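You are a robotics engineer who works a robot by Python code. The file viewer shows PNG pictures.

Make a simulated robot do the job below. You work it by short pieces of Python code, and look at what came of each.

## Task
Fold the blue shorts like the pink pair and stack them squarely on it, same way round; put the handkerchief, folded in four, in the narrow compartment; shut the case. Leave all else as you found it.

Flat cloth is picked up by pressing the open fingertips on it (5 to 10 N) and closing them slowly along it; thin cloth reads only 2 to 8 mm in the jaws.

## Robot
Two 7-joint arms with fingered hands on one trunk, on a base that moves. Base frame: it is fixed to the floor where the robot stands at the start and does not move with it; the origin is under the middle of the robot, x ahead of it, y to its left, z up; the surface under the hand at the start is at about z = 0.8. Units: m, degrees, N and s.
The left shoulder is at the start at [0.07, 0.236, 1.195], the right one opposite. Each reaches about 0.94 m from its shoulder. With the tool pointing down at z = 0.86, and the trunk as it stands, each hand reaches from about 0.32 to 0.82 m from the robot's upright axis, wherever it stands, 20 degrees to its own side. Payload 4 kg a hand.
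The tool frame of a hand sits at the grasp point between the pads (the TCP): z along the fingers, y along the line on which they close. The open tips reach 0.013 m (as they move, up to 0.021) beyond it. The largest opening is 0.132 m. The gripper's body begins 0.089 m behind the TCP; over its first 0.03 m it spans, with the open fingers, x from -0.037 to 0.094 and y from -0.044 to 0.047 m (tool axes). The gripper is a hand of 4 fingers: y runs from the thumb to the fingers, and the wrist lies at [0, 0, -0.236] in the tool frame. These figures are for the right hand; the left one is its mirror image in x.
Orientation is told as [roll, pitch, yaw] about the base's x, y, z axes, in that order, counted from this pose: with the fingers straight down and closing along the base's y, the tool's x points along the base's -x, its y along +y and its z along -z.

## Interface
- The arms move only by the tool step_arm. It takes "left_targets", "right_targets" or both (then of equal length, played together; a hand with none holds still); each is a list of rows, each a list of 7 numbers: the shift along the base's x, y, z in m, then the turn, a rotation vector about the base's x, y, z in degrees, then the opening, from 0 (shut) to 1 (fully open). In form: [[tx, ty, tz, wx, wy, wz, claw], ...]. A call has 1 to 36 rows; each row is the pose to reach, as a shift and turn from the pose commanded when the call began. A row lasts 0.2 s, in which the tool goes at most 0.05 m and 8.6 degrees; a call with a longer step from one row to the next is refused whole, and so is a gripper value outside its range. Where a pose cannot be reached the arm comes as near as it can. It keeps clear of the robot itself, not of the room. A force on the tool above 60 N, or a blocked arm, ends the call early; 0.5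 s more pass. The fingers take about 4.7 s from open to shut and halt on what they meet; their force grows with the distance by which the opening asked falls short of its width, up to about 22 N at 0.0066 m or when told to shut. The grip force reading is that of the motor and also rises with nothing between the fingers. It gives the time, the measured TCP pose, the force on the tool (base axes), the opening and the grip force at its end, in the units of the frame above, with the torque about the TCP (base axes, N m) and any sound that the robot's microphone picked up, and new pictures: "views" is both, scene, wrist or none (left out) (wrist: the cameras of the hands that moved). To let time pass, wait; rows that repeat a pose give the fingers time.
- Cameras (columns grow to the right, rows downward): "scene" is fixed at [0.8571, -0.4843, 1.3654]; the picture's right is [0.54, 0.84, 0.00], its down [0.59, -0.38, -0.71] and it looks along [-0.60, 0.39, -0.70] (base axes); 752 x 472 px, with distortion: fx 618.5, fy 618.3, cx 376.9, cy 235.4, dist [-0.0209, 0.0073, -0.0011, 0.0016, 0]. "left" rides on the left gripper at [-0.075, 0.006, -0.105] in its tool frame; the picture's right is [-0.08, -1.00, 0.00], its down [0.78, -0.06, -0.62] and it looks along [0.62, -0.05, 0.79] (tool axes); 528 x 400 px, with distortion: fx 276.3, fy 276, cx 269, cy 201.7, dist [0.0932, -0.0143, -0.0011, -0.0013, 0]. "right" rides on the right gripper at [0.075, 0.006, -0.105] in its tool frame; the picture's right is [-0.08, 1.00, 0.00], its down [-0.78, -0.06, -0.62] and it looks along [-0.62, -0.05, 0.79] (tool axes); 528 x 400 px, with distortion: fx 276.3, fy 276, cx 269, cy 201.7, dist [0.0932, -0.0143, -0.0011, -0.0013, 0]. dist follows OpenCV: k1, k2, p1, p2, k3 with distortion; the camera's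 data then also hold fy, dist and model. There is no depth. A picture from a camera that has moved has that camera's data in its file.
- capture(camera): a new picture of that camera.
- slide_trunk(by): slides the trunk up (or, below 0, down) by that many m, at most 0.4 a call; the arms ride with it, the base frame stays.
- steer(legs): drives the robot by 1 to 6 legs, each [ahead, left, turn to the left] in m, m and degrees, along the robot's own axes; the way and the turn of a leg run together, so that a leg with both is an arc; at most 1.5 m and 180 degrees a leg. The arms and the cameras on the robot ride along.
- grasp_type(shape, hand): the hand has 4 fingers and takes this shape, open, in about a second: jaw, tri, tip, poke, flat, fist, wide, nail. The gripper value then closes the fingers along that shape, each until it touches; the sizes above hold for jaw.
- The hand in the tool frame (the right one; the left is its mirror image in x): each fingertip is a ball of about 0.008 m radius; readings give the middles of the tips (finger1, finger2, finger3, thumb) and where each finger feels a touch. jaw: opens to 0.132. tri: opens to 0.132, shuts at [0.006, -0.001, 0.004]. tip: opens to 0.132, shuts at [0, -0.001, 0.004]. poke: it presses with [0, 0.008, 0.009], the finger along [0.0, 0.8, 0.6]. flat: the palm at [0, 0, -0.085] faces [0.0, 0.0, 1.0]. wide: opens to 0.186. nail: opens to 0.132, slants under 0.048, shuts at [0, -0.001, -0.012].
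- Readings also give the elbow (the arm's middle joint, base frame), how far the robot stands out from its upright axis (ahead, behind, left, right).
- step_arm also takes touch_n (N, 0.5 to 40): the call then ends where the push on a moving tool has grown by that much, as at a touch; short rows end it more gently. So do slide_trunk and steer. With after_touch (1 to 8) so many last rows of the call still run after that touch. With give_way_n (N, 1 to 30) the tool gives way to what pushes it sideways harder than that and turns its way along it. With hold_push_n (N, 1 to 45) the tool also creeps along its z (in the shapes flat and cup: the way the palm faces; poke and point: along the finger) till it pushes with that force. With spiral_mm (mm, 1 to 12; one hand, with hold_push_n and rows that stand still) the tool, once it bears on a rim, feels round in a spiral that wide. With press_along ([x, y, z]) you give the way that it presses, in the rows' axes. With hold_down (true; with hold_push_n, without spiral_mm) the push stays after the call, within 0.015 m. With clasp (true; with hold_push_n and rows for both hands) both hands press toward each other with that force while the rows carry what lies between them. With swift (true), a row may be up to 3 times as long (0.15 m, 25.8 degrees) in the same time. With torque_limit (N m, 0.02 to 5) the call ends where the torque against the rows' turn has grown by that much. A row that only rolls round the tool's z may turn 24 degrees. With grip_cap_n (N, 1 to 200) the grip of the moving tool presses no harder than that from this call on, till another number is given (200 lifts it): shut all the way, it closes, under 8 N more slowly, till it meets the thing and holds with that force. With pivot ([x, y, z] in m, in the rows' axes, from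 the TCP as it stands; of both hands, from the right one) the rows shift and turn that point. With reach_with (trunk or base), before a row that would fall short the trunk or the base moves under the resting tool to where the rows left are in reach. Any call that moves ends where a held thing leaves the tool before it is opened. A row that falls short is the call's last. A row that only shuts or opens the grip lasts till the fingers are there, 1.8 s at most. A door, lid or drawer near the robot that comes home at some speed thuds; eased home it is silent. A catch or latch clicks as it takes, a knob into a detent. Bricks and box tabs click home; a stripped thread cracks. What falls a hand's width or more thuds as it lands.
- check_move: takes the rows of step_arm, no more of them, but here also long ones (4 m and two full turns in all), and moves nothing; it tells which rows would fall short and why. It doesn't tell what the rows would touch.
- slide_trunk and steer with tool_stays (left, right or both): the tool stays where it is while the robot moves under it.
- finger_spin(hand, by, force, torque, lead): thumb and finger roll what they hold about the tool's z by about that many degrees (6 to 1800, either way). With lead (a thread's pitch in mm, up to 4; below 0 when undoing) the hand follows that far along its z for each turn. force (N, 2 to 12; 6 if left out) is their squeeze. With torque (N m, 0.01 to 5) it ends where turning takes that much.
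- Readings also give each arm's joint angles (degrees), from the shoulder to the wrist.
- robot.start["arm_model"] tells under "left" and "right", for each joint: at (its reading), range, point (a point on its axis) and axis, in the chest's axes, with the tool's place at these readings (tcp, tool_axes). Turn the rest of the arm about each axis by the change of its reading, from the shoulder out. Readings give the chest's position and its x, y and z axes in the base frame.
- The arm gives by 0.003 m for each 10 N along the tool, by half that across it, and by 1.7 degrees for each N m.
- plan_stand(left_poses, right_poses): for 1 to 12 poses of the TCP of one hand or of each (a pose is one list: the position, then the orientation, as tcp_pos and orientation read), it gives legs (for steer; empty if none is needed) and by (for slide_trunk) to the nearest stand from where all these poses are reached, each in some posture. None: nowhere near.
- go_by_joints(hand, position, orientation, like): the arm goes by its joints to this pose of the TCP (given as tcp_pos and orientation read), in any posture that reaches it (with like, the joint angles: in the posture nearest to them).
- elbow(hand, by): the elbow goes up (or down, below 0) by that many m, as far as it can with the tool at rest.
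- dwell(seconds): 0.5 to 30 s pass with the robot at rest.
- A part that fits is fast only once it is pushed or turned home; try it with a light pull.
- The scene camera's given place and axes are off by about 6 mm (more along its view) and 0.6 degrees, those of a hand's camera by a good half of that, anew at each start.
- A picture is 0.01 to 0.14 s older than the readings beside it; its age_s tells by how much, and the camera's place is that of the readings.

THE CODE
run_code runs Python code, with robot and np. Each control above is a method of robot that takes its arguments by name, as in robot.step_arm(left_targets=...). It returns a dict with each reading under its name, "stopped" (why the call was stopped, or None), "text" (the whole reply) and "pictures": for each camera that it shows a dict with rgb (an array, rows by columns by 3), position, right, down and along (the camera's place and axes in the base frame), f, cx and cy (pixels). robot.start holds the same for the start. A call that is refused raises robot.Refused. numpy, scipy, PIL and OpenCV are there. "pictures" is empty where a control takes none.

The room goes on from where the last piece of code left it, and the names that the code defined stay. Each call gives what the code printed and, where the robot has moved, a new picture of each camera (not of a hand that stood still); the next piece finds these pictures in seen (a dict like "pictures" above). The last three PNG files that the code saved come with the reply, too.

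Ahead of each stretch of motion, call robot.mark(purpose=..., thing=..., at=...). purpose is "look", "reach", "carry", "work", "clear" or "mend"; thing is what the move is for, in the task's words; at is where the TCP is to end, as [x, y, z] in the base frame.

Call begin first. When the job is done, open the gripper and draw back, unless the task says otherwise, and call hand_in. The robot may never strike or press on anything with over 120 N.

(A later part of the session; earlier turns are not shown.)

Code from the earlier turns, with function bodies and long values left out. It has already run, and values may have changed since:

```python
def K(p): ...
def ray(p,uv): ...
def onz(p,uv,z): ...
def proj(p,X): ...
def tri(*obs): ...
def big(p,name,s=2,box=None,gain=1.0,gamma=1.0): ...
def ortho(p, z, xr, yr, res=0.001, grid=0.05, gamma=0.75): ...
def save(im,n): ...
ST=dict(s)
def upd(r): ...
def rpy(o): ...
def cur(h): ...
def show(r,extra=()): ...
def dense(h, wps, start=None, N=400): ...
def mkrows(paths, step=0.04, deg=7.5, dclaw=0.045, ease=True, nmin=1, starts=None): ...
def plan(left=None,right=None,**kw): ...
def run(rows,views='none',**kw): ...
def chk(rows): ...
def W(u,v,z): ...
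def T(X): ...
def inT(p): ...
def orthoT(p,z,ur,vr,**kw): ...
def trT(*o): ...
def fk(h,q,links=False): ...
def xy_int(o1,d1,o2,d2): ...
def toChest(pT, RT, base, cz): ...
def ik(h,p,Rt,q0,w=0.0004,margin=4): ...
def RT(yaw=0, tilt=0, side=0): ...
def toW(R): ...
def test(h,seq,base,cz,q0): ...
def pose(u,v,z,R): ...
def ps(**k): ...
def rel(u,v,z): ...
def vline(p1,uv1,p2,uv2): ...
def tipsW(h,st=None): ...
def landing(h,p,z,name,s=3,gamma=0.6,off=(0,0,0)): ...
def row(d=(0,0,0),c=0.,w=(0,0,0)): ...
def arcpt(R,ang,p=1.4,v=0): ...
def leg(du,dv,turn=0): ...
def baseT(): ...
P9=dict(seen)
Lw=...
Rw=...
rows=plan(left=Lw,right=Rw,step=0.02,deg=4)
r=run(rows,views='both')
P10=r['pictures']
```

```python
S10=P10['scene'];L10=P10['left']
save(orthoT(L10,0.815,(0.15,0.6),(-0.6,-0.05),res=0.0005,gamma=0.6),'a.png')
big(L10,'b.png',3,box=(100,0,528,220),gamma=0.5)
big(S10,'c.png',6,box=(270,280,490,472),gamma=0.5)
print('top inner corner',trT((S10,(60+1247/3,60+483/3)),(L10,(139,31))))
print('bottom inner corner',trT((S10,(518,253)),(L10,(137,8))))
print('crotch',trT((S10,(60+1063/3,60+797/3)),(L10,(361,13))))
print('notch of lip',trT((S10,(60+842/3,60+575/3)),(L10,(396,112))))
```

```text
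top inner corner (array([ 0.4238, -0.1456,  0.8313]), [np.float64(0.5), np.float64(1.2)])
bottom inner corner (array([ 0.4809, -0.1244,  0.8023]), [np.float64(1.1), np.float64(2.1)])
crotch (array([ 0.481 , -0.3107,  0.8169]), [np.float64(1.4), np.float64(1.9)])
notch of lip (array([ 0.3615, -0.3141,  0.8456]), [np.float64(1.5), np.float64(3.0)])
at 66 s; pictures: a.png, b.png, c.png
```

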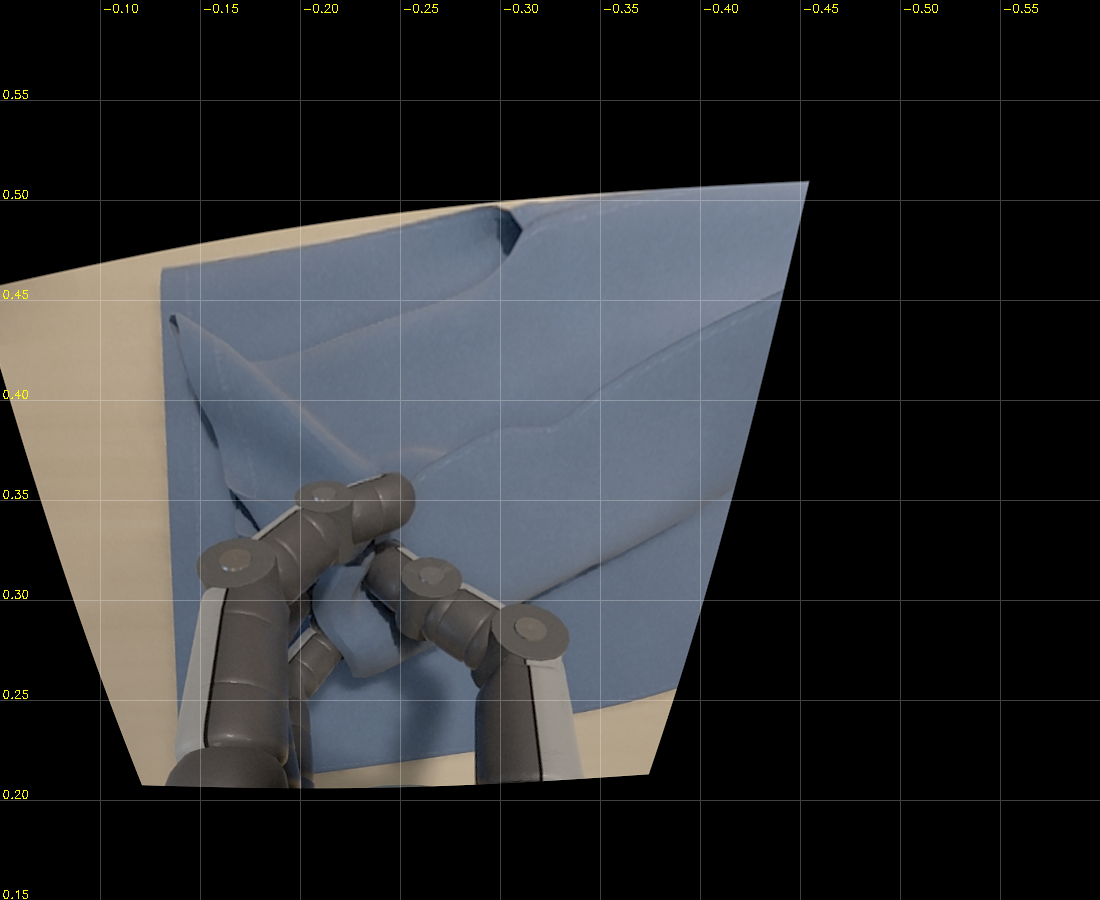

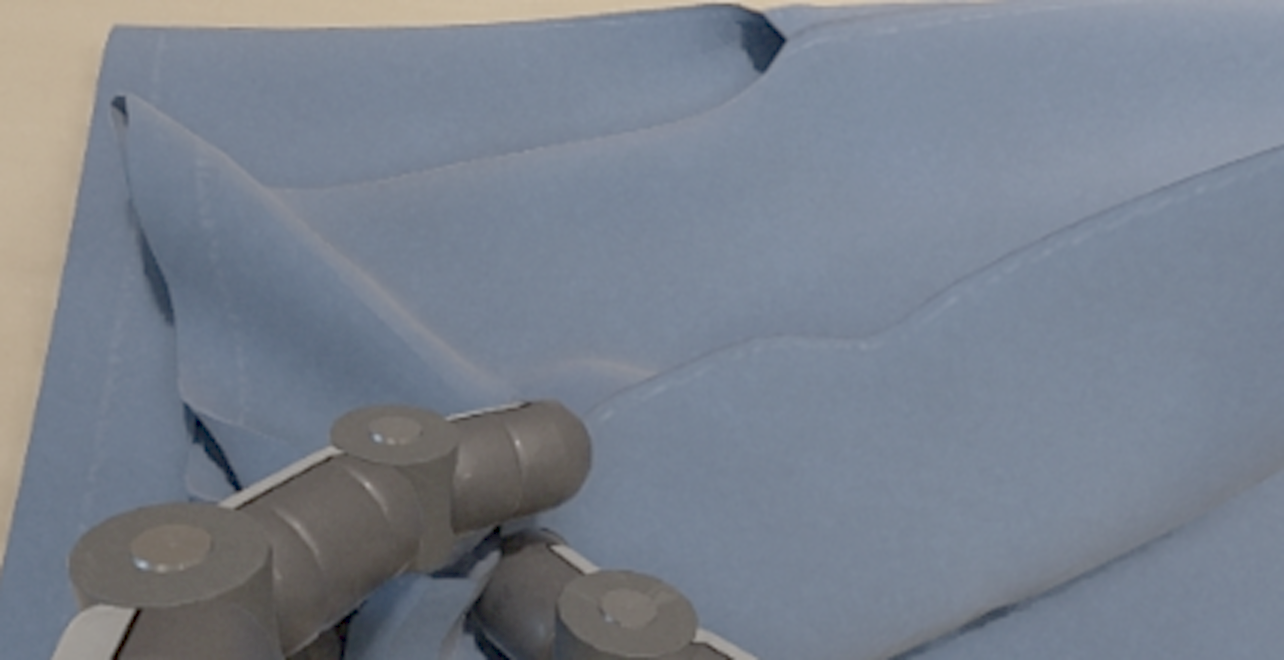

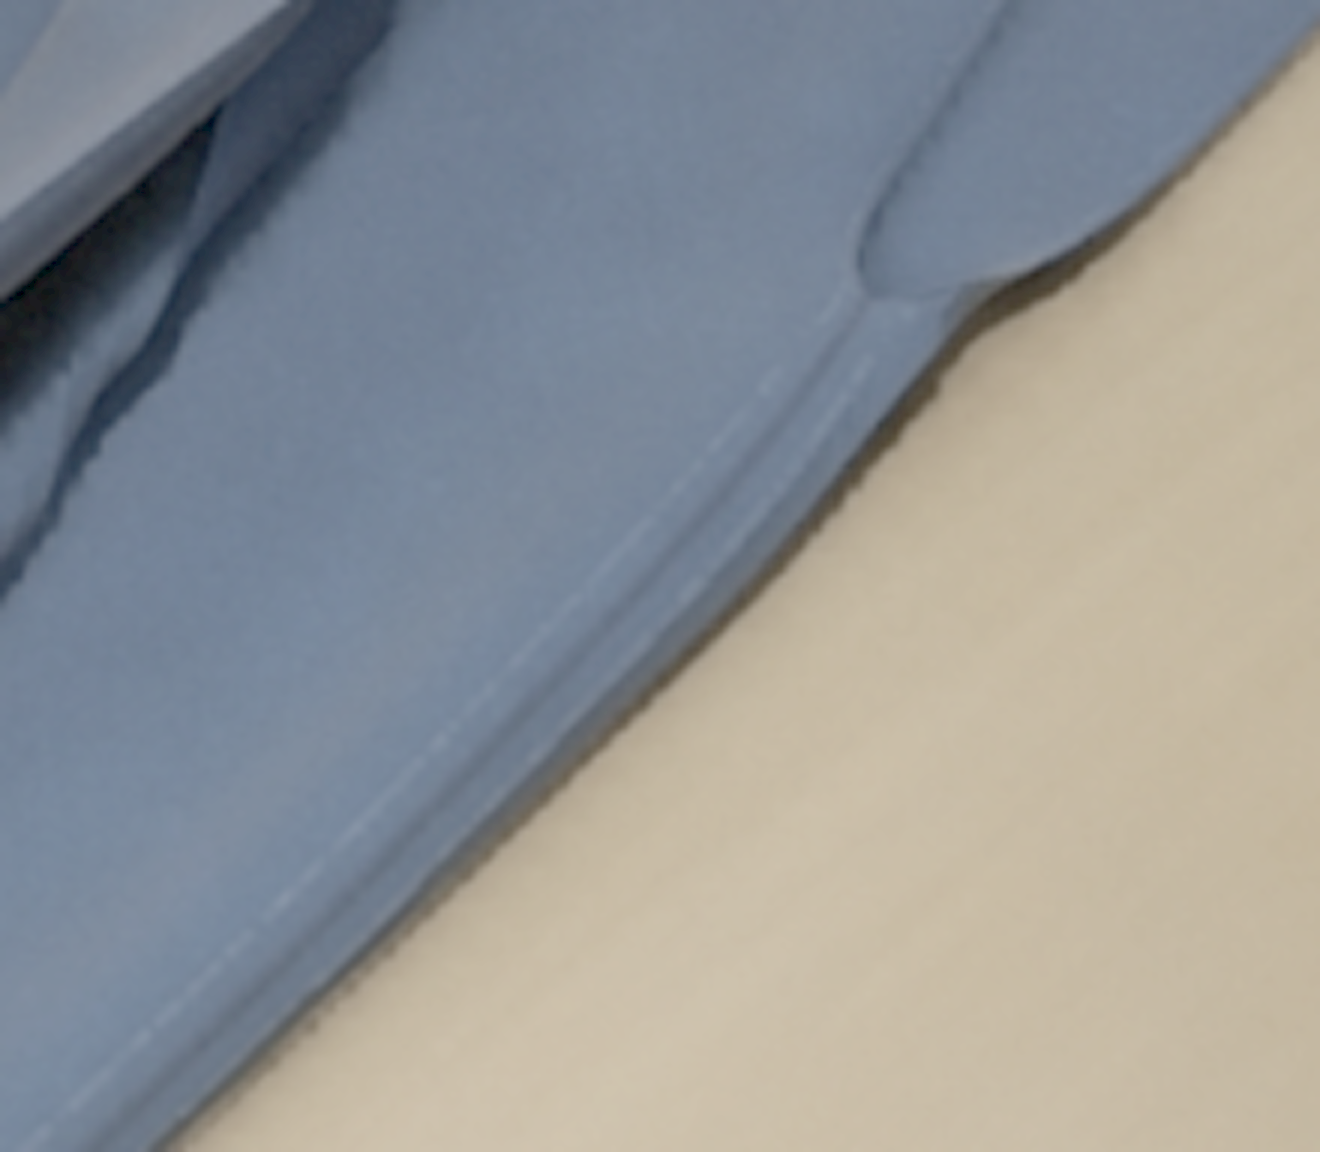

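```python
Lup=[(W(u,v,z),toW(RT(0,t)),0) for u,v,z,t in[(0.37,-0.235,0.935,68),(0.46,-0.234,1.0,80),(0.535,-0.233,1.06,88)]]
Rup=[(W(u,v,z),toW(RT(y,t)),0) for u,v,z,t,y in[(0.44,-0.514,0.905,66,2),(0.50,-0.514,0.94,78,0),(0.555,-0.514,0.968,88,0)]]
Ldn=[(W(u,v,z),toW(RT(0,t)),0) for u,v,z,t in[(0.465,-0.234,1.0,90),(0.395,-0.235,0.935,90),(0.335,-0.236,0.885,90),(0.29,-0.236,0.862,90)]]
Rdn=[(W(u,v,z),toW(RT(y,t)),0) for u,v,z,t,y in[(0.505,-0.514,0.935,88,0),(0.465,-0.514,0.91,82,0),(0.425,-0.514,0.89,74,0),(0.395,-0.514,0.875,68,0)]]
rows=plan(left=Lup,right=Rup,step=0.025,deg=4);print(len(rows['left_targets']));c=chk(rows)
rows2=plan(left=Lup+Ldn,right=Rup+Rdn,step=0.04,deg=6);print(len(rows2['left_targets']));c=chk(rows2)
```

```text
14
every row is in reach
left fingertips at the last pose, as now bent (base frame): [[0.569, -0.137, 1.083], [0.571, -0.119, 1.059], [0.568, -0.135, 1.037], [0.567, -0.138, 1.06]]
right fingertips at the last pose, as now bent (base frame): [[0.637, -0.408, 0.945], [0.639, -0.395, 0.967], [0.638, -0.407, 0.991], [0.638, -0.415, 0.968]]
17
left hand would fall short: row 16, 17 (row 16: joint 3, 6 at its end (1 is at the shoulder); short by 0.02 m and 1.0 degrees; another posture of the arm reaches the last pose; with reach_with the robot looks for a place from which the rows are in reach)
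left fingertips at the last pose, as now bent (base frame): [[0.327, -0.183, 0.885], [0.33, -0.165, 0.862], [0.328, -0.181, 0.839], [0.327, -0.184, 0.862]]
right fingertips at the last pose, as now bent (base frame): [[0.471, -0.437, 0.853], [0.481, -0.423, 0.872], [0.488, -0.434, 0.895], [0.48, -0.442, 0.874]]
at 66 s; pictures: scene
```

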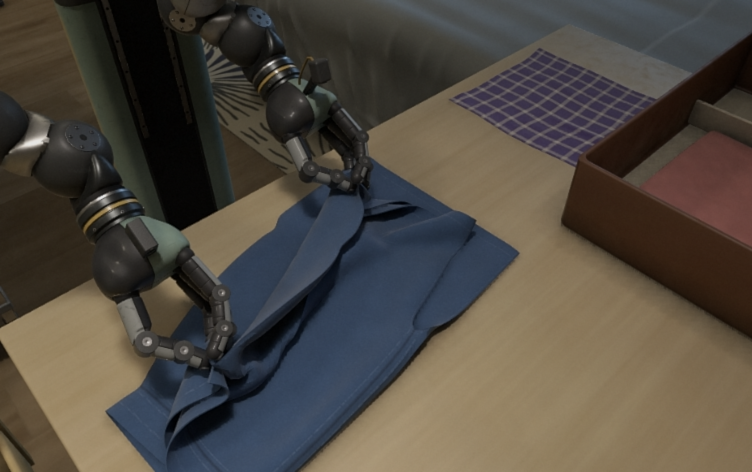

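```python
robot.mark(purpose='mend',thing='blue shorts, relay the top half',at=list(Lup[-1][0].round(3)))
r=run(rows,views='both');show(r)
P11=r['pictures']
big(P11['scene'],'a.png',3,box=(90,0,620,472),gamma=0.55)
```

```text
t 69.3 stopped: None
left tcp_pos=[0.5667, -0.1365, 1.0603] orientation=[-3.8, -87.8, 13.8] force=[0.6, 0.9, -1.0] finger_gap=0.0013 grasp_force=21.8 joint angles=[116.8, 1.7, -141.4, 96.1, -65.0, -63.4, -64.6] elbow=[0.1951, -0.0371, 1.3299]
right tcp_pos=[0.6353, -0.409, 0.9678] orientation=[-9.8, -88.0, 19.6] force=[1.4, -1.2, -0.8] finger_gap=0.0012 grasp_force=14.0 joint angles=[85.2, 32.4, -124.3, 81.8, 34.0, -41.5, 2.3] elbow=[0.183, -0.6629, 1.1521]
base [-0.1961, -0.2687, 0.3] chest [-0.1894, -0.2669, 1.195]
left joints allow a turn about the tool's z of [110.0, -360.0]
right joints allow a turn about the tool's z of [270.0, -190.0]
at 69 s; pictures: scene, right, left, a.png
```

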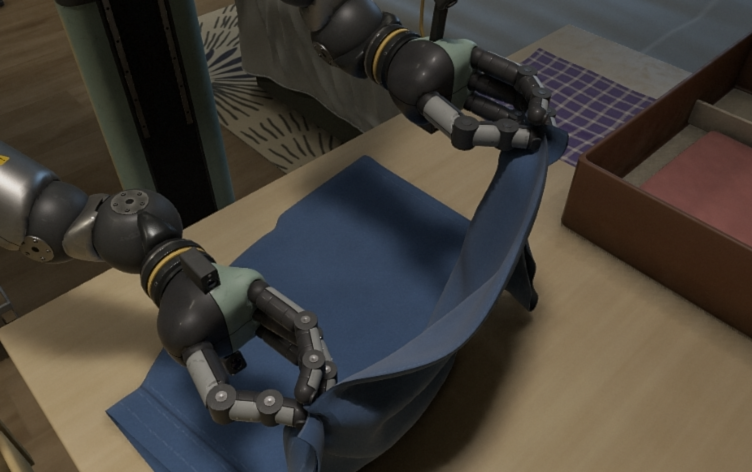

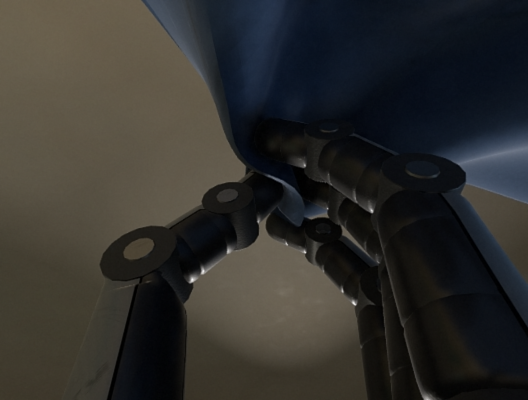

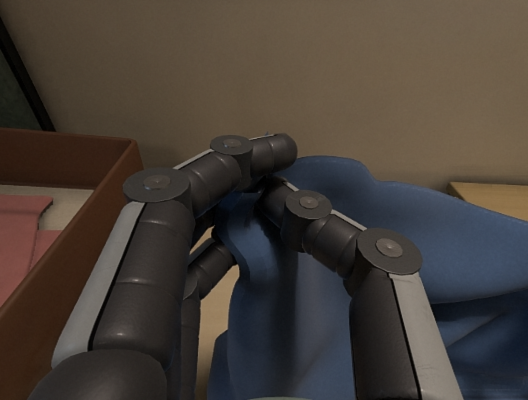

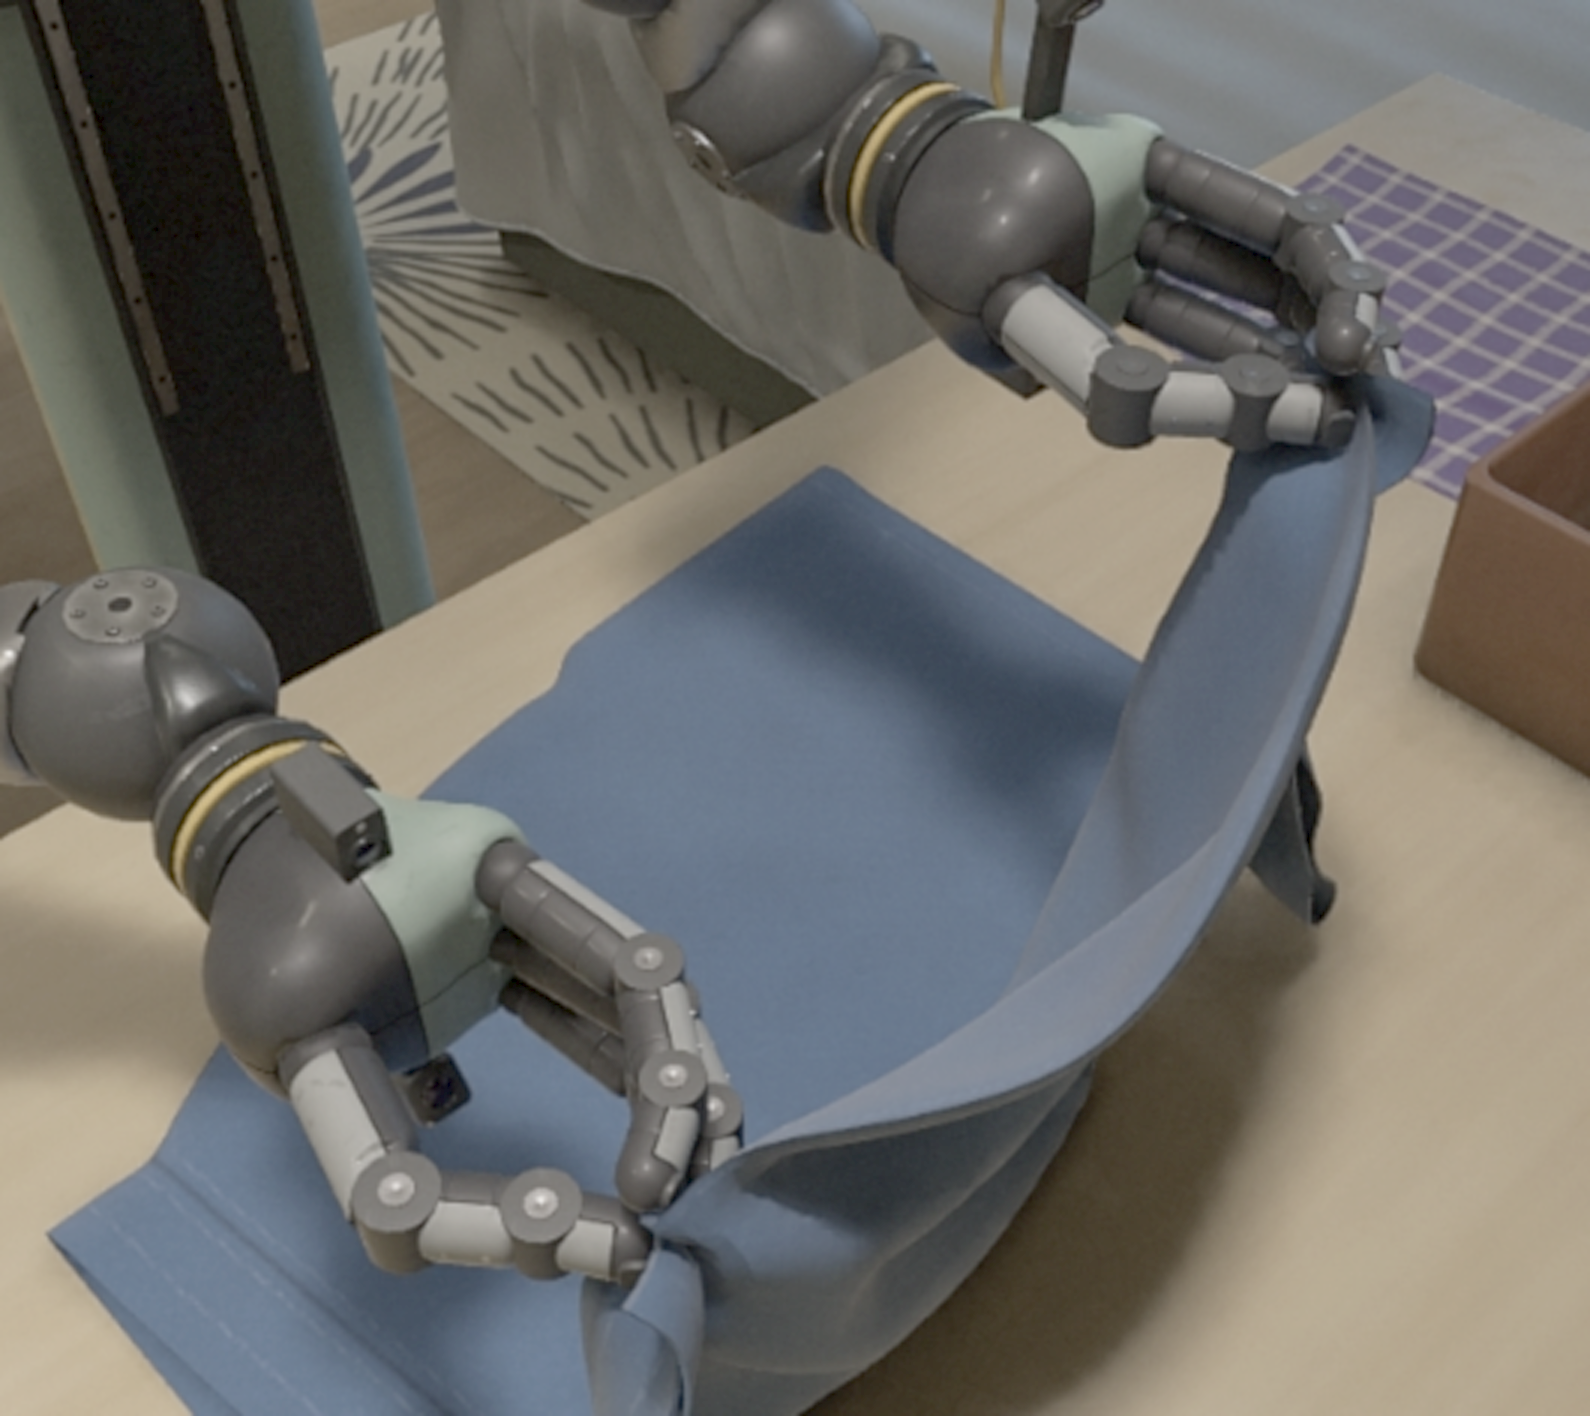

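```python
for tl in([90,90,88,85],[90,88,82,76],[88,84,76,70]):
    Ldn=[(W(u,v,z),toW(RT(0,t)),0) for (u,v,z),t in zip([(0.465,-0.232,1.0),(0.395,-0.232,0.935),(0.335,-0.232,0.885),(0.275,-0.232,0.858)],tl)]
    print(tl);c=chk(plan(left=Ldn,step=0.025,deg=6))
qL=ST['left_joint angles']
for q0 in([60,20,-90,90,60,-20,20],[40,15,-60,90,60,0,60],[85,25,-120,90,-20,-60,-20]):
    test('left',[((0.535,-0.233,1.06),RT(0,88)),((0.395,-0.232,0.935),RT(0,90)),((0.275,-0.232,0.858),RT(0,90))],tuple(baseT()),1.195,q0)
```

```text
[90, 90, 88, 85]
left hand would fall short: row 13, 14, 15 (row 13: joint 6 at its end (1 is at the shoulder); short by 0.008 m and 0.0 degrees; another posture of the arm reaches the last pose; with reach_with the robot looks for a place from which the rows are in reach)
left fingertips at the last pose, as now bent (base frame): [[0.314, -0.181, 0.88], [0.315, -0.164, 0.857], [0.311, -0.18, 0.834], [0.311, -0.182, 0.857]]
[90, 88, 82, 76]
every row is in reach
left fingertips at the last pose, as now bent (base frame): [[0.318, -0.18, 0.88], [0.315, -0.164, 0.856], [0.308, -0.18, 0.835], [0.311, -0.182, 0.857]]
[88, 84, 76, 70]
every row is in reach
left fingertips at the last pose, as now bent (base frame): [[0.32, -0.18, 0.879], [0.315, -0.164, 0.855], [0.305, -0.181, 0.835], [0.311, -0.182, 0.857]]
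left [ 0.54 -0.23  1.06] err 0.000 0.0 [ 36.  10. -46.  96.  54. -43.  89.] elbow [0.29 0.28 0.93]
left [ 0.4  -0.23  0.94] err 0.000 0.0 [ 16.  14. -58. 107.  70. -24.  85.] elbow [0.18 0.29 0.87]
left [ 0.28 -0.23  0.86] err 0.000 0.0 [  2.  14. -68. 108.  79.  -8.  86.] elbow [0.09 0.3  0.85]
left [ 0.54 -0.23  1.06] err 0.000 0.0 [ 32.   5. -38.  97.  50. -39.  83.] elbow [0.27 0.25 0.91]
left [ 0.4  -0.23  0.94] err 0.000 0.0 [ 10.  10. -50. 108.  63. -20.  82.] elbow [0.15 0.27 0.86]
left [ 0.28 -0.23  0.86] err 0.000 0.0 [ -4.  12. -60. 109.  71.  -4.  84.] elbow [0.06 0.28 0.85]
left [ 0.54 -0.23  1.06] err 0.000 0.0 [ 114.    5. -138.   95.  -61.  -66.  -73.] elbow [0.39 0.25 1.32]
left [ 0.4  -0.23  0.94] err 0.000 0.0 [  82.   22. -117.  109.  -47. -107. -106.] elbow [0.39 0.34 1.14]
left [ 0.28 -0.23  0.86] err 0.019 9.4 [  87.   11. -143.  119.   -6. -111. -121.] elbow [0.41 0.29 1.15]
at 70 s; pictures: scene
```

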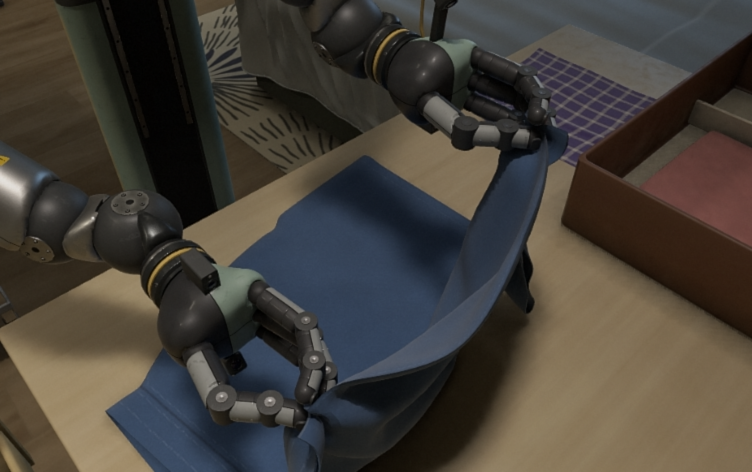

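```python
Ldn=[(W(u,v,z),toW(RT(0,t)),0) for u,v,z,t in[(0.47,-0.232,1.005,90),(0.405,-0.232,0.945,89),(0.345,-0.233,0.893,85)]]
Rdn=[(W(u,v,z),toW(RT(y,t)),0) for u,v,z,t,y in[(0.512,-0.514,0.938,89,0),(0.478,-0.514,0.918,88,0),(0.448,-0.513,0.905,85,0)]]
rows=plan(left=Ldn,right=Rdn,step=0.018,deg=4);c=chk(rows)
if 'every row is in reach' in c['text']:
    robot.mark(purpose='work',thing='blue shorts, fold leg on leg',at=list(Ldn[-1][0].round(3)))
    r=run(rows,views='both');show(r)
    P12=r['pictures']
    big(P12['scene'],'a.png',3,box=(60,60,590,472),gamma=0.55)
    save(orthoT(P12['scene'],0.812,(0.1,0.7),(-0.7,0.1),res=0.0007,gamma=0.6),'b.png')
```

```text
every row is in reach
left fingertips at the last pose, as now bent (base frame): [[0.384, -0.17, 0.915], [0.384, -0.153, 0.892], [0.38, -0.168, 0.869], [0.381, -0.17, 0.892]]
right fingertips at the last pose, as now bent (base frame): [[0.531, -0.426, 0.882], [0.534, -0.413, 0.904], [0.535, -0.426, 0.928], [0.533, -0.433, 0.905]]
t 73.9 stopped: None
left tcp_pos=[0.3798, -0.1694, 0.8926] orientation=[1.8, -85.2, 8.2] force=[1.0, 0.6, -0.7] finger_gap=0.0013 grasp_force=22.4 joint angles=[66.2, 24.0, -104.3, 112.2, -59.5, -115.4, -104.1] elbow=[0.1718, 0.0849, 1.056]
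right tcp_pos=[0.5305, -0.4279, 0.9047] orientation=[2.6, -85.1, 7.3] force=[1.7, -1.2, -0.6] finger_gap=0.0012 grasp_force=14.2 joint angles=[72.9, 41.9, -120.9, 97.4, 50.9, -42.3, -19.4] elbow=[0.138, -0.7109, 1.0991]
base [-0.1961, -0.2687, 0.3] chest [-0.1902, -0.2666, 1.1957]
left joints allow a turn about the tool's z of [70.0, -310.0]
right joints allow a turn about the tool's z of [260.0, -170.0]
at 74 s; pictures: scene, right, left, a.png, b.png
```

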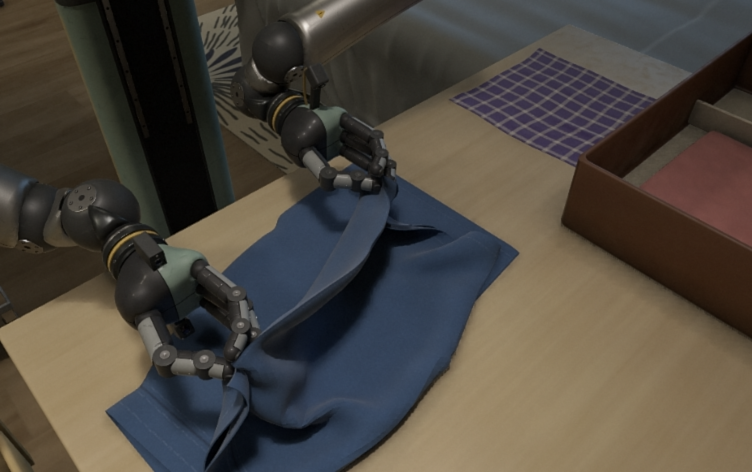

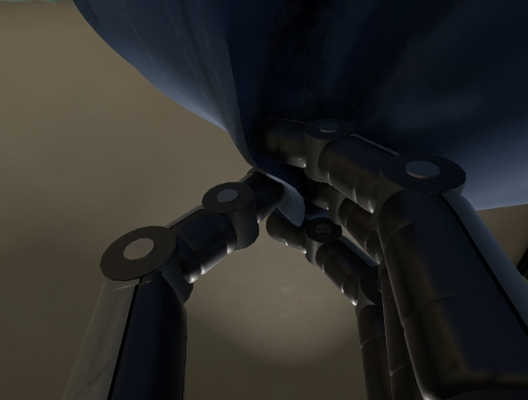

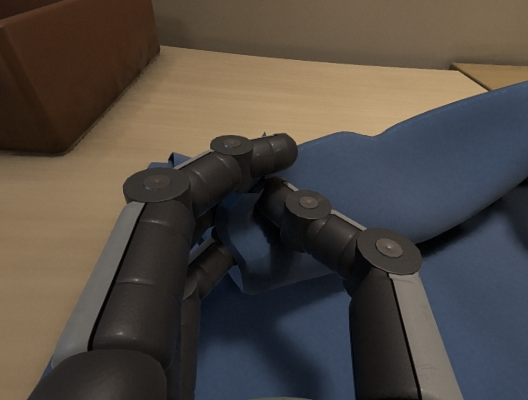

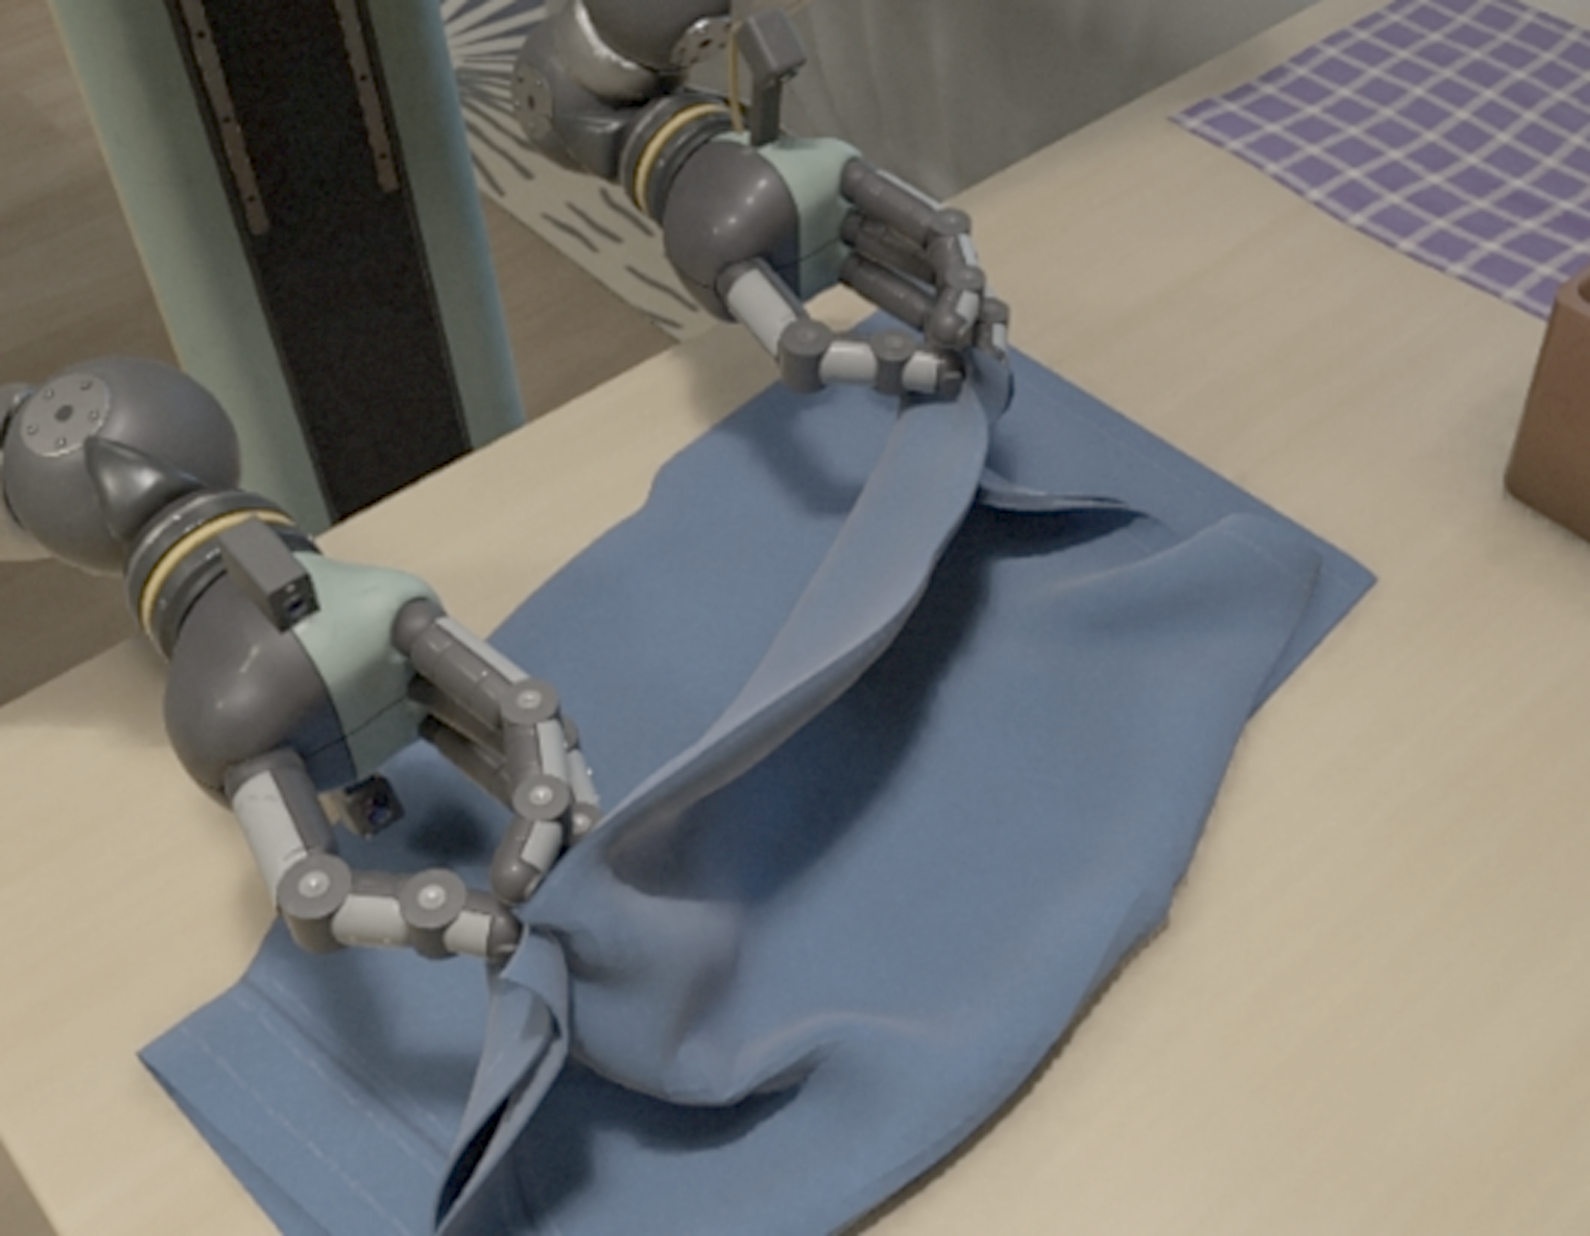

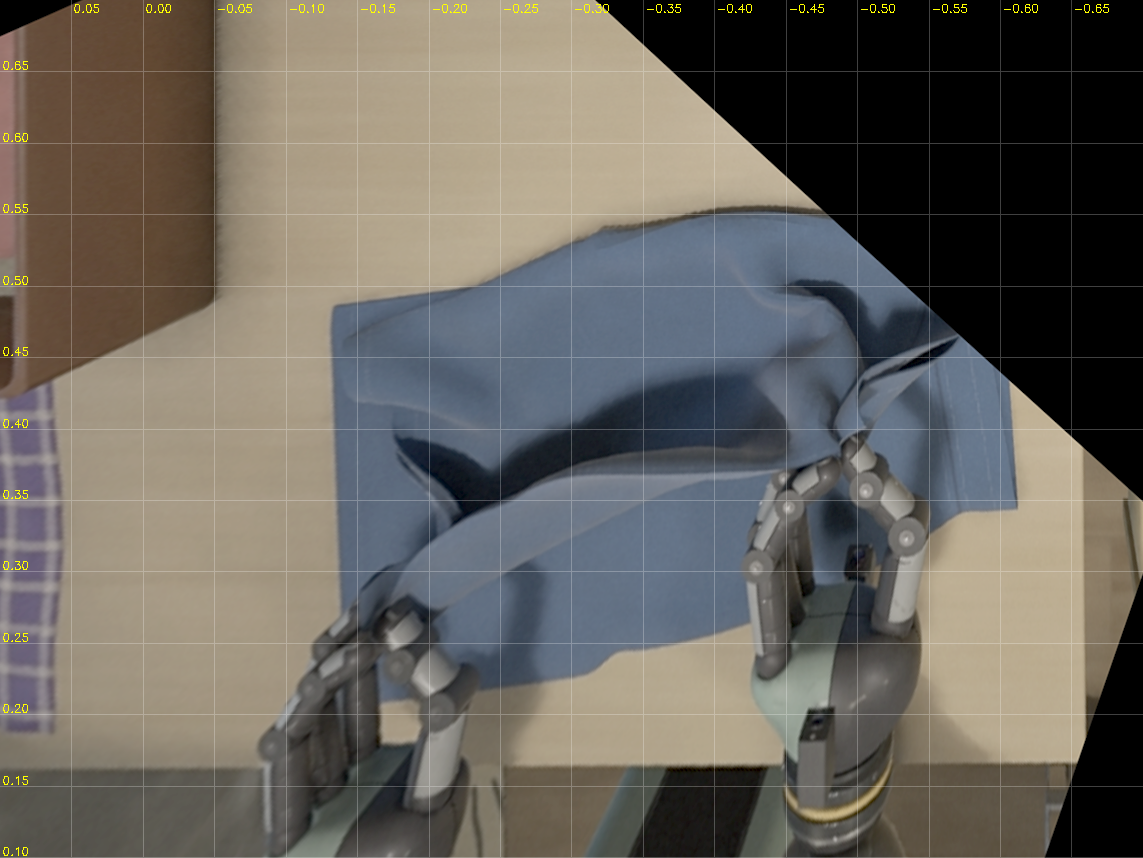

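```python
Ldn=[(W(0.303,-0.233,0.868),toW(RT(0,80)),0)]
Rdn=[(W(0.402,-0.512,0.888),toW(RT(0,77)),0)]
rows=plan(left=Ldn,right=Rdn,step=0.012,deg=4);c=chk(rows)
if 'every row is in reach' in c['text']:
    robot.mark(purpose='work',thing='blue shorts, fold leg on leg',at=list(Ldn[-1][0].round(3)))
    r=run(rows,views='both');show(r)
    P13=r['pictures']
    big(P13['scene'],'a.png',3,box=(60,60,590,472),gamma=0.55)
    save(orthoT(P13['scene'],0.812,(0.1,0.7),(-0.7,0.1),res=0.0007,gamma=0.6),'b.png')
```

```text
every row is in reach
left fingertips at the last pose, as now bent (base frame): [[0.345, -0.177, 0.89], [0.344, -0.16, 0.867], [0.337, -0.176, 0.845], [0.34, -0.178, 0.868]]
right fingertips at the last pose, as now bent (base frame): [[0.482, -0.433, 0.865], [0.488, -0.42, 0.887], [0.492, -0.431, 0.91], [0.487, -0.439, 0.888]]
t 75.8 stopped: None
left tcp_pos=[0.3398, -0.1767, 0.8683] orientation=[-0.3, -79.7, 10.4] force=[1.2, 0.8, -0.7] finger_gap=0.0013 grasp_force=22.0 joint angles=[63.8, 24.7, -106.1, 117.1, -49.4, -115.6, -112.5] elbow=[0.1642, 0.09, 1.0431]
right tcp_pos=[0.4849, -0.4345, 0.8881] orientation=[-0.3, -76.7, 10.6] force=[1.5, -0.8, -0.5] finger_gap=0.0012 grasp_force=14.3 joint angles=[74.6, 48.2, -121.1, 108.5, 43.1, -46.7, -18.9] elbow=[0.1169, -0.74, 1.1131]
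base [-0.1961, -0.2687, 0.3] chest [-0.1903, -0.2666, 1.1952]
left joints allow a turn about the tool's z of [60.0, -310.0]
right joints allow a turn about the tool's z of [260.0, -170.0]
at 76 s; pictures: scene, right, left, a.png, b.png
```

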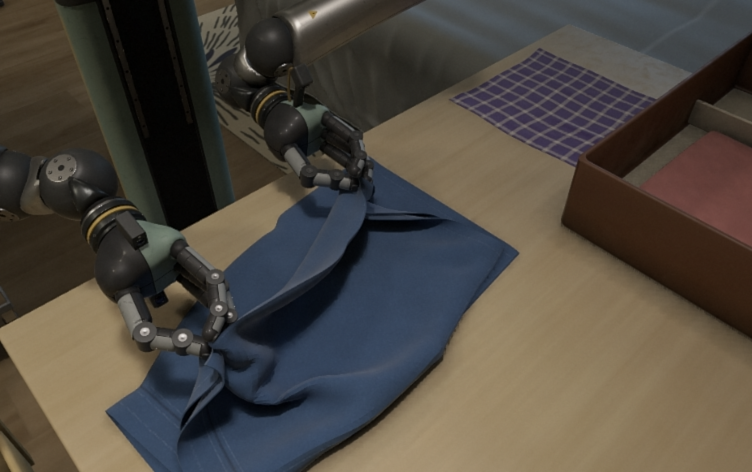

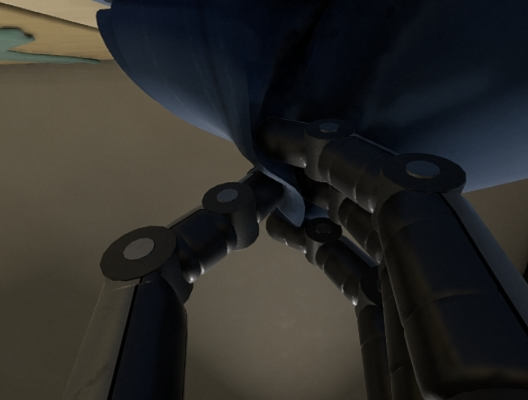

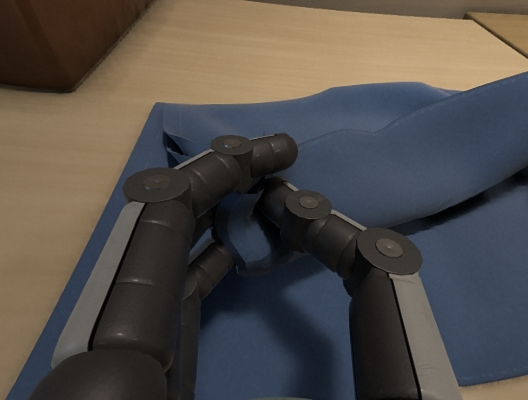

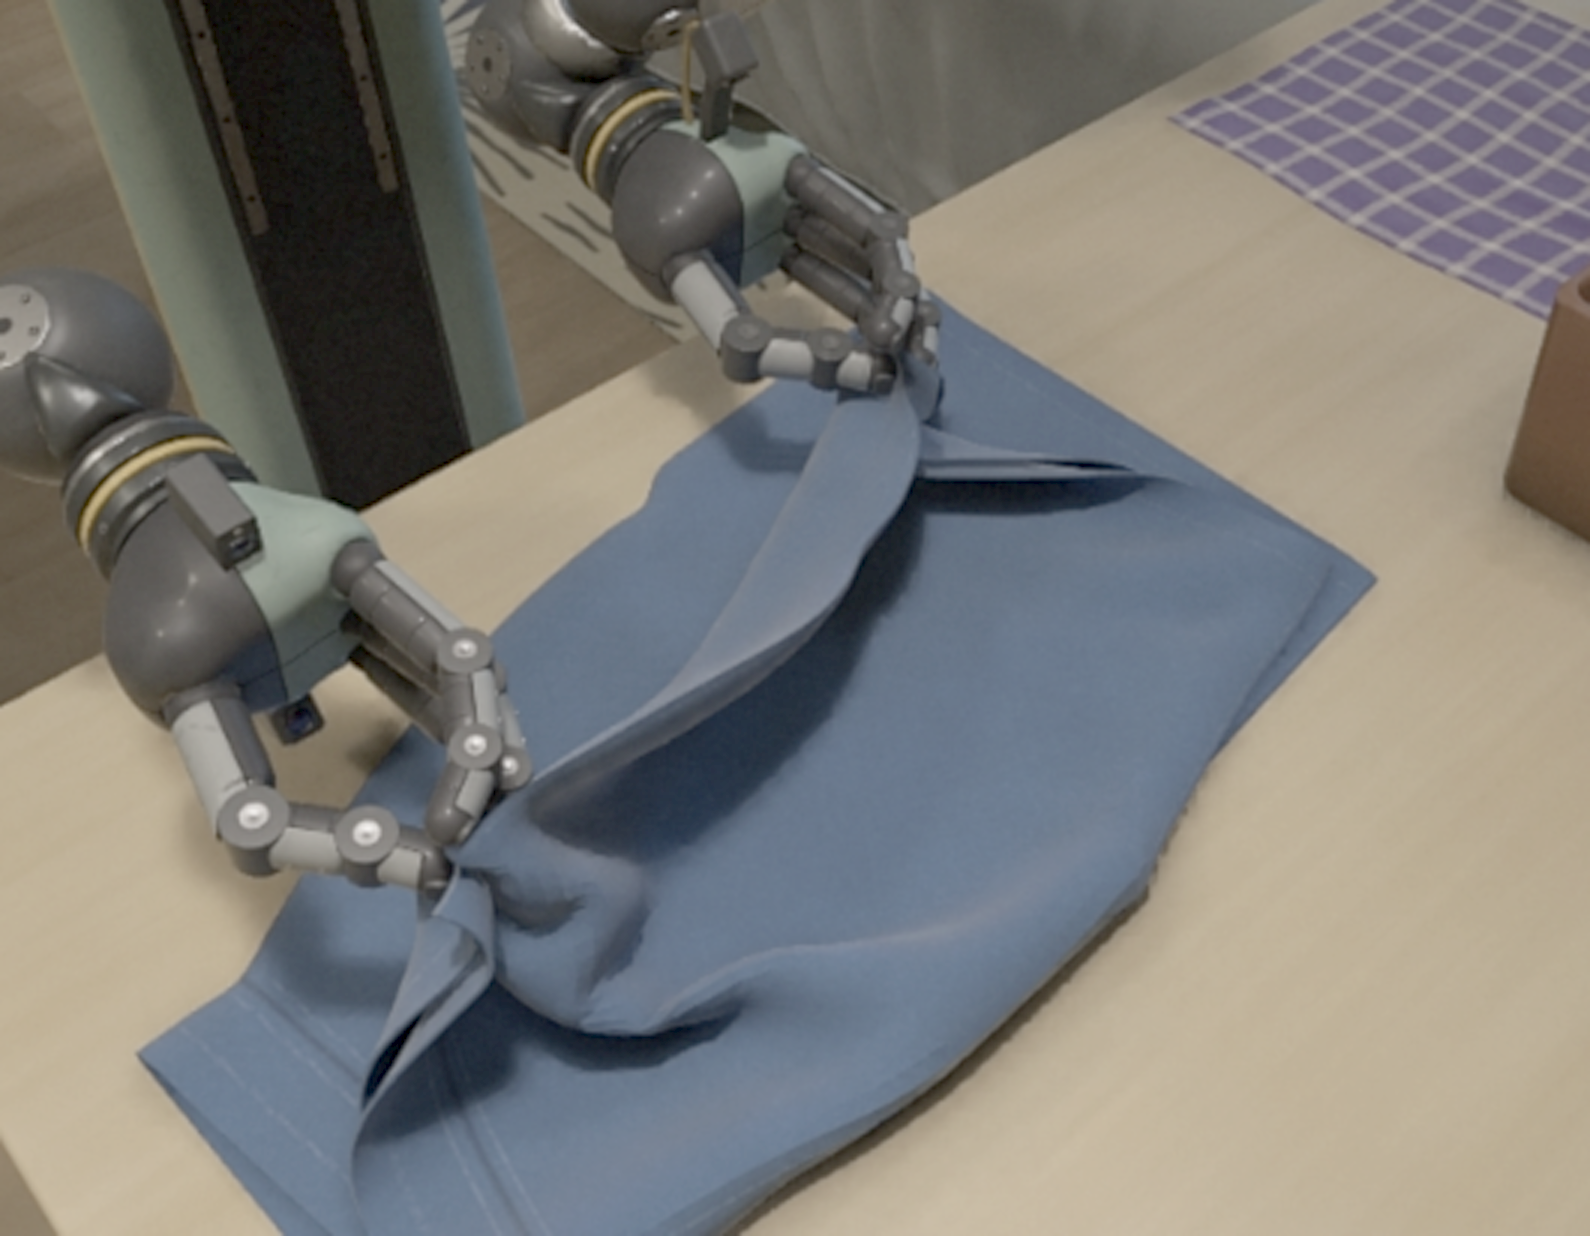

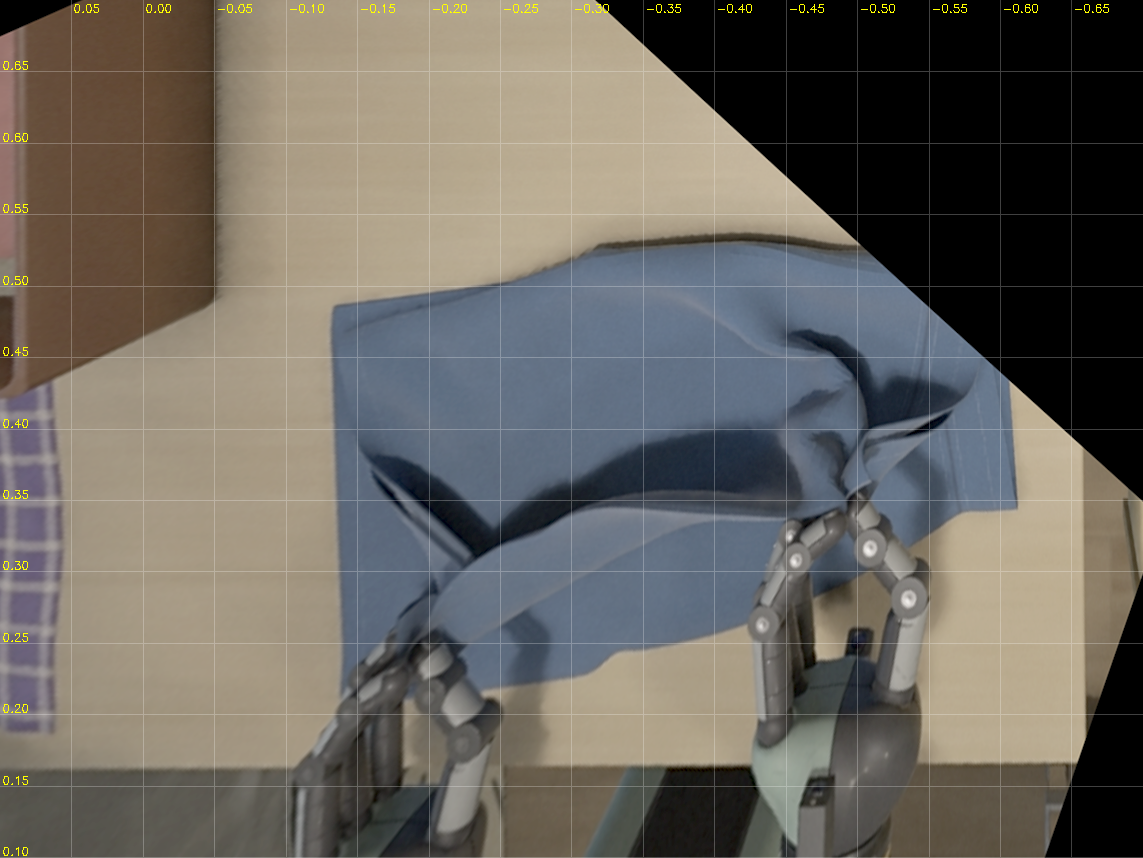

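```python
Lr=[(W(0.296,-0.231,0.866),toW(RT(0,79)),0.12),(W(0.272,-0.213,0.870),toW(RT(0,73)),0.36),(W(0.262,-0.20,0.905),toW(RT(0,60)),0.52),(W(0.275,-0.20,0.965),toW(RT(0,48)),0.62)]
Rr=[(W(0.396,-0.514,0.887),toW(RT(0,77)),0.12),(W(0.362,-0.532,0.892),toW(RT(0,73)),0.36),(W(0.33,-0.545,0.92),toW(RT(0,60)),0.52),(W(0.32,-0.545,0.97),toW(RT(0,45)),0.62)]
rows=plan(left=Lr,right=Rr,step=0.025,deg=6,dclaw=0.042);print(len(rows['left_targets']));c=chk(rows)
if 'every row is in reach' in c['text']:
    robot.mark(purpose='clear',thing='blue shorts',at=list(Lr[-1][0].round(3)))
    r=run(rows,views='both');show(r)
    P14=r['pictures']
    big(P14['scene'],'a.png',3,box=(60,60,590,472),gamma=0.55)
    save(orthoT(P14['scene'],0.812,(0.1,0.7),(-0.7,0.1),res=0.0007,gamma=0.6),'b.png')
```

```text
17
left hand would fall short: row 16, 17 (row 16: joint 7 at its end (1 is at the shoulder); short by 0.023 m and 4.0 degrees; another posture of the arm reaches the last pose; with reach_with the robot looks for a place from which the rows are in reach)
left fingertips at the last pose, as now bent (base frame): [[0.321, -0.148, 0.981], [0.308, -0.133, 0.96], [0.291, -0.151, 0.946], [0.305, -0.15, 0.965]]
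right fingertips at the last pose, as now bent (base frame): [[0.395, -0.482, 0.952], [0.412, -0.467, 0.966], [0.427, -0.476, 0.985], [0.412, -0.486, 0.969]]
at 76 s; pictures: scene
```

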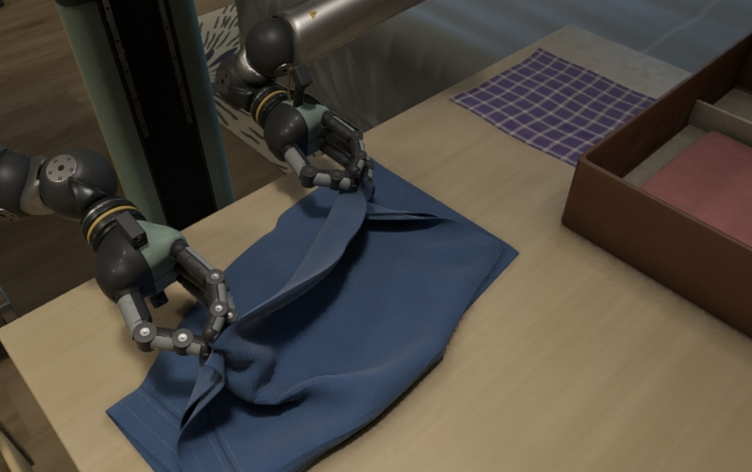

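```python
Lr=[(W(0.296,-0.231,0.866),toW(RT(0,79)),0.12),(W(0.272,-0.213,0.870),toW(RT(0,74)),0.36),(W(0.262,-0.20,0.905),toW(RT(0,68)),0.52),(W(0.275,-0.20,0.96),toW(RT(0,64)),0.62)]
rows=plan(left=Lr,right=Rr,step=0.025,deg=6,dclaw=0.042);print(len(rows['left_targets']));c=chk(rows)
if 'every row is in reach' in c['text']:
    robot.mark(purpose='clear',thing='blue shorts',at=list(Lr[-1][0].round(3)))
    r=run(rows,views='both');show(r)
    P14=r['pictures']
    big(P14['scene'],'a.png',3,box=(60,60,590,472),gamma=0.55)
    save(orthoT(P14['scene'],0.812,(0.1,0.7),(-0.7,0.1),res=0.0007,gamma=0.6),'b.png')
```

```text
16
every row is in reach
left fingertips at the last pose, as now bent (base frame): [[0.316, -0.148, 0.98], [0.309, -0.133, 0.956], [0.297, -0.15, 0.938], [0.305, -0.15, 0.96]]
right fingertips at the last pose, as now bent (base frame): [[0.395, -0.482, 0.952], [0.412, -0.467, 0.966], [0.427, -0.476, 0.985], [0.412, -0.486, 0.969]]
t 79.6 stopped: None
left tcp_pos=[0.3045, -0.1488, 0.9599] orientation=[-0.4, -63.9, 10.3] force=[0.5, 0.5, -0.8] finger_gap=0.0657 grasp_force=0.0 joint angles=[49.5, 39.3, -75.7, 140.5, -20.6, -108.8, -166.2] elbow=[0.097, 0.1681, 1.0139]
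right tcp_pos=[0.41, -0.4815, 0.97] orientation=[0.1, -45.0, 9.8] force=[0.5, -0.3, -0.1] finger_gap=0.0699 grasp_force=0.1 joint angles=[106.1, 58.8, -107.4, 125.7, -54.8, -32.2, 49.5] elbow=[0.0792, -0.7809, 1.2431]
base [-0.1961, -0.2687, 0.3] chest [-0.191, -0.2669, 1.1947]
left joints allow a turn about the tool's z of [10.0, -340.0]
right joints allow a turn about the tool's z of [120.0, -230.0]
at 80 s; pictures: scene, right, left, a.png, b.png
```

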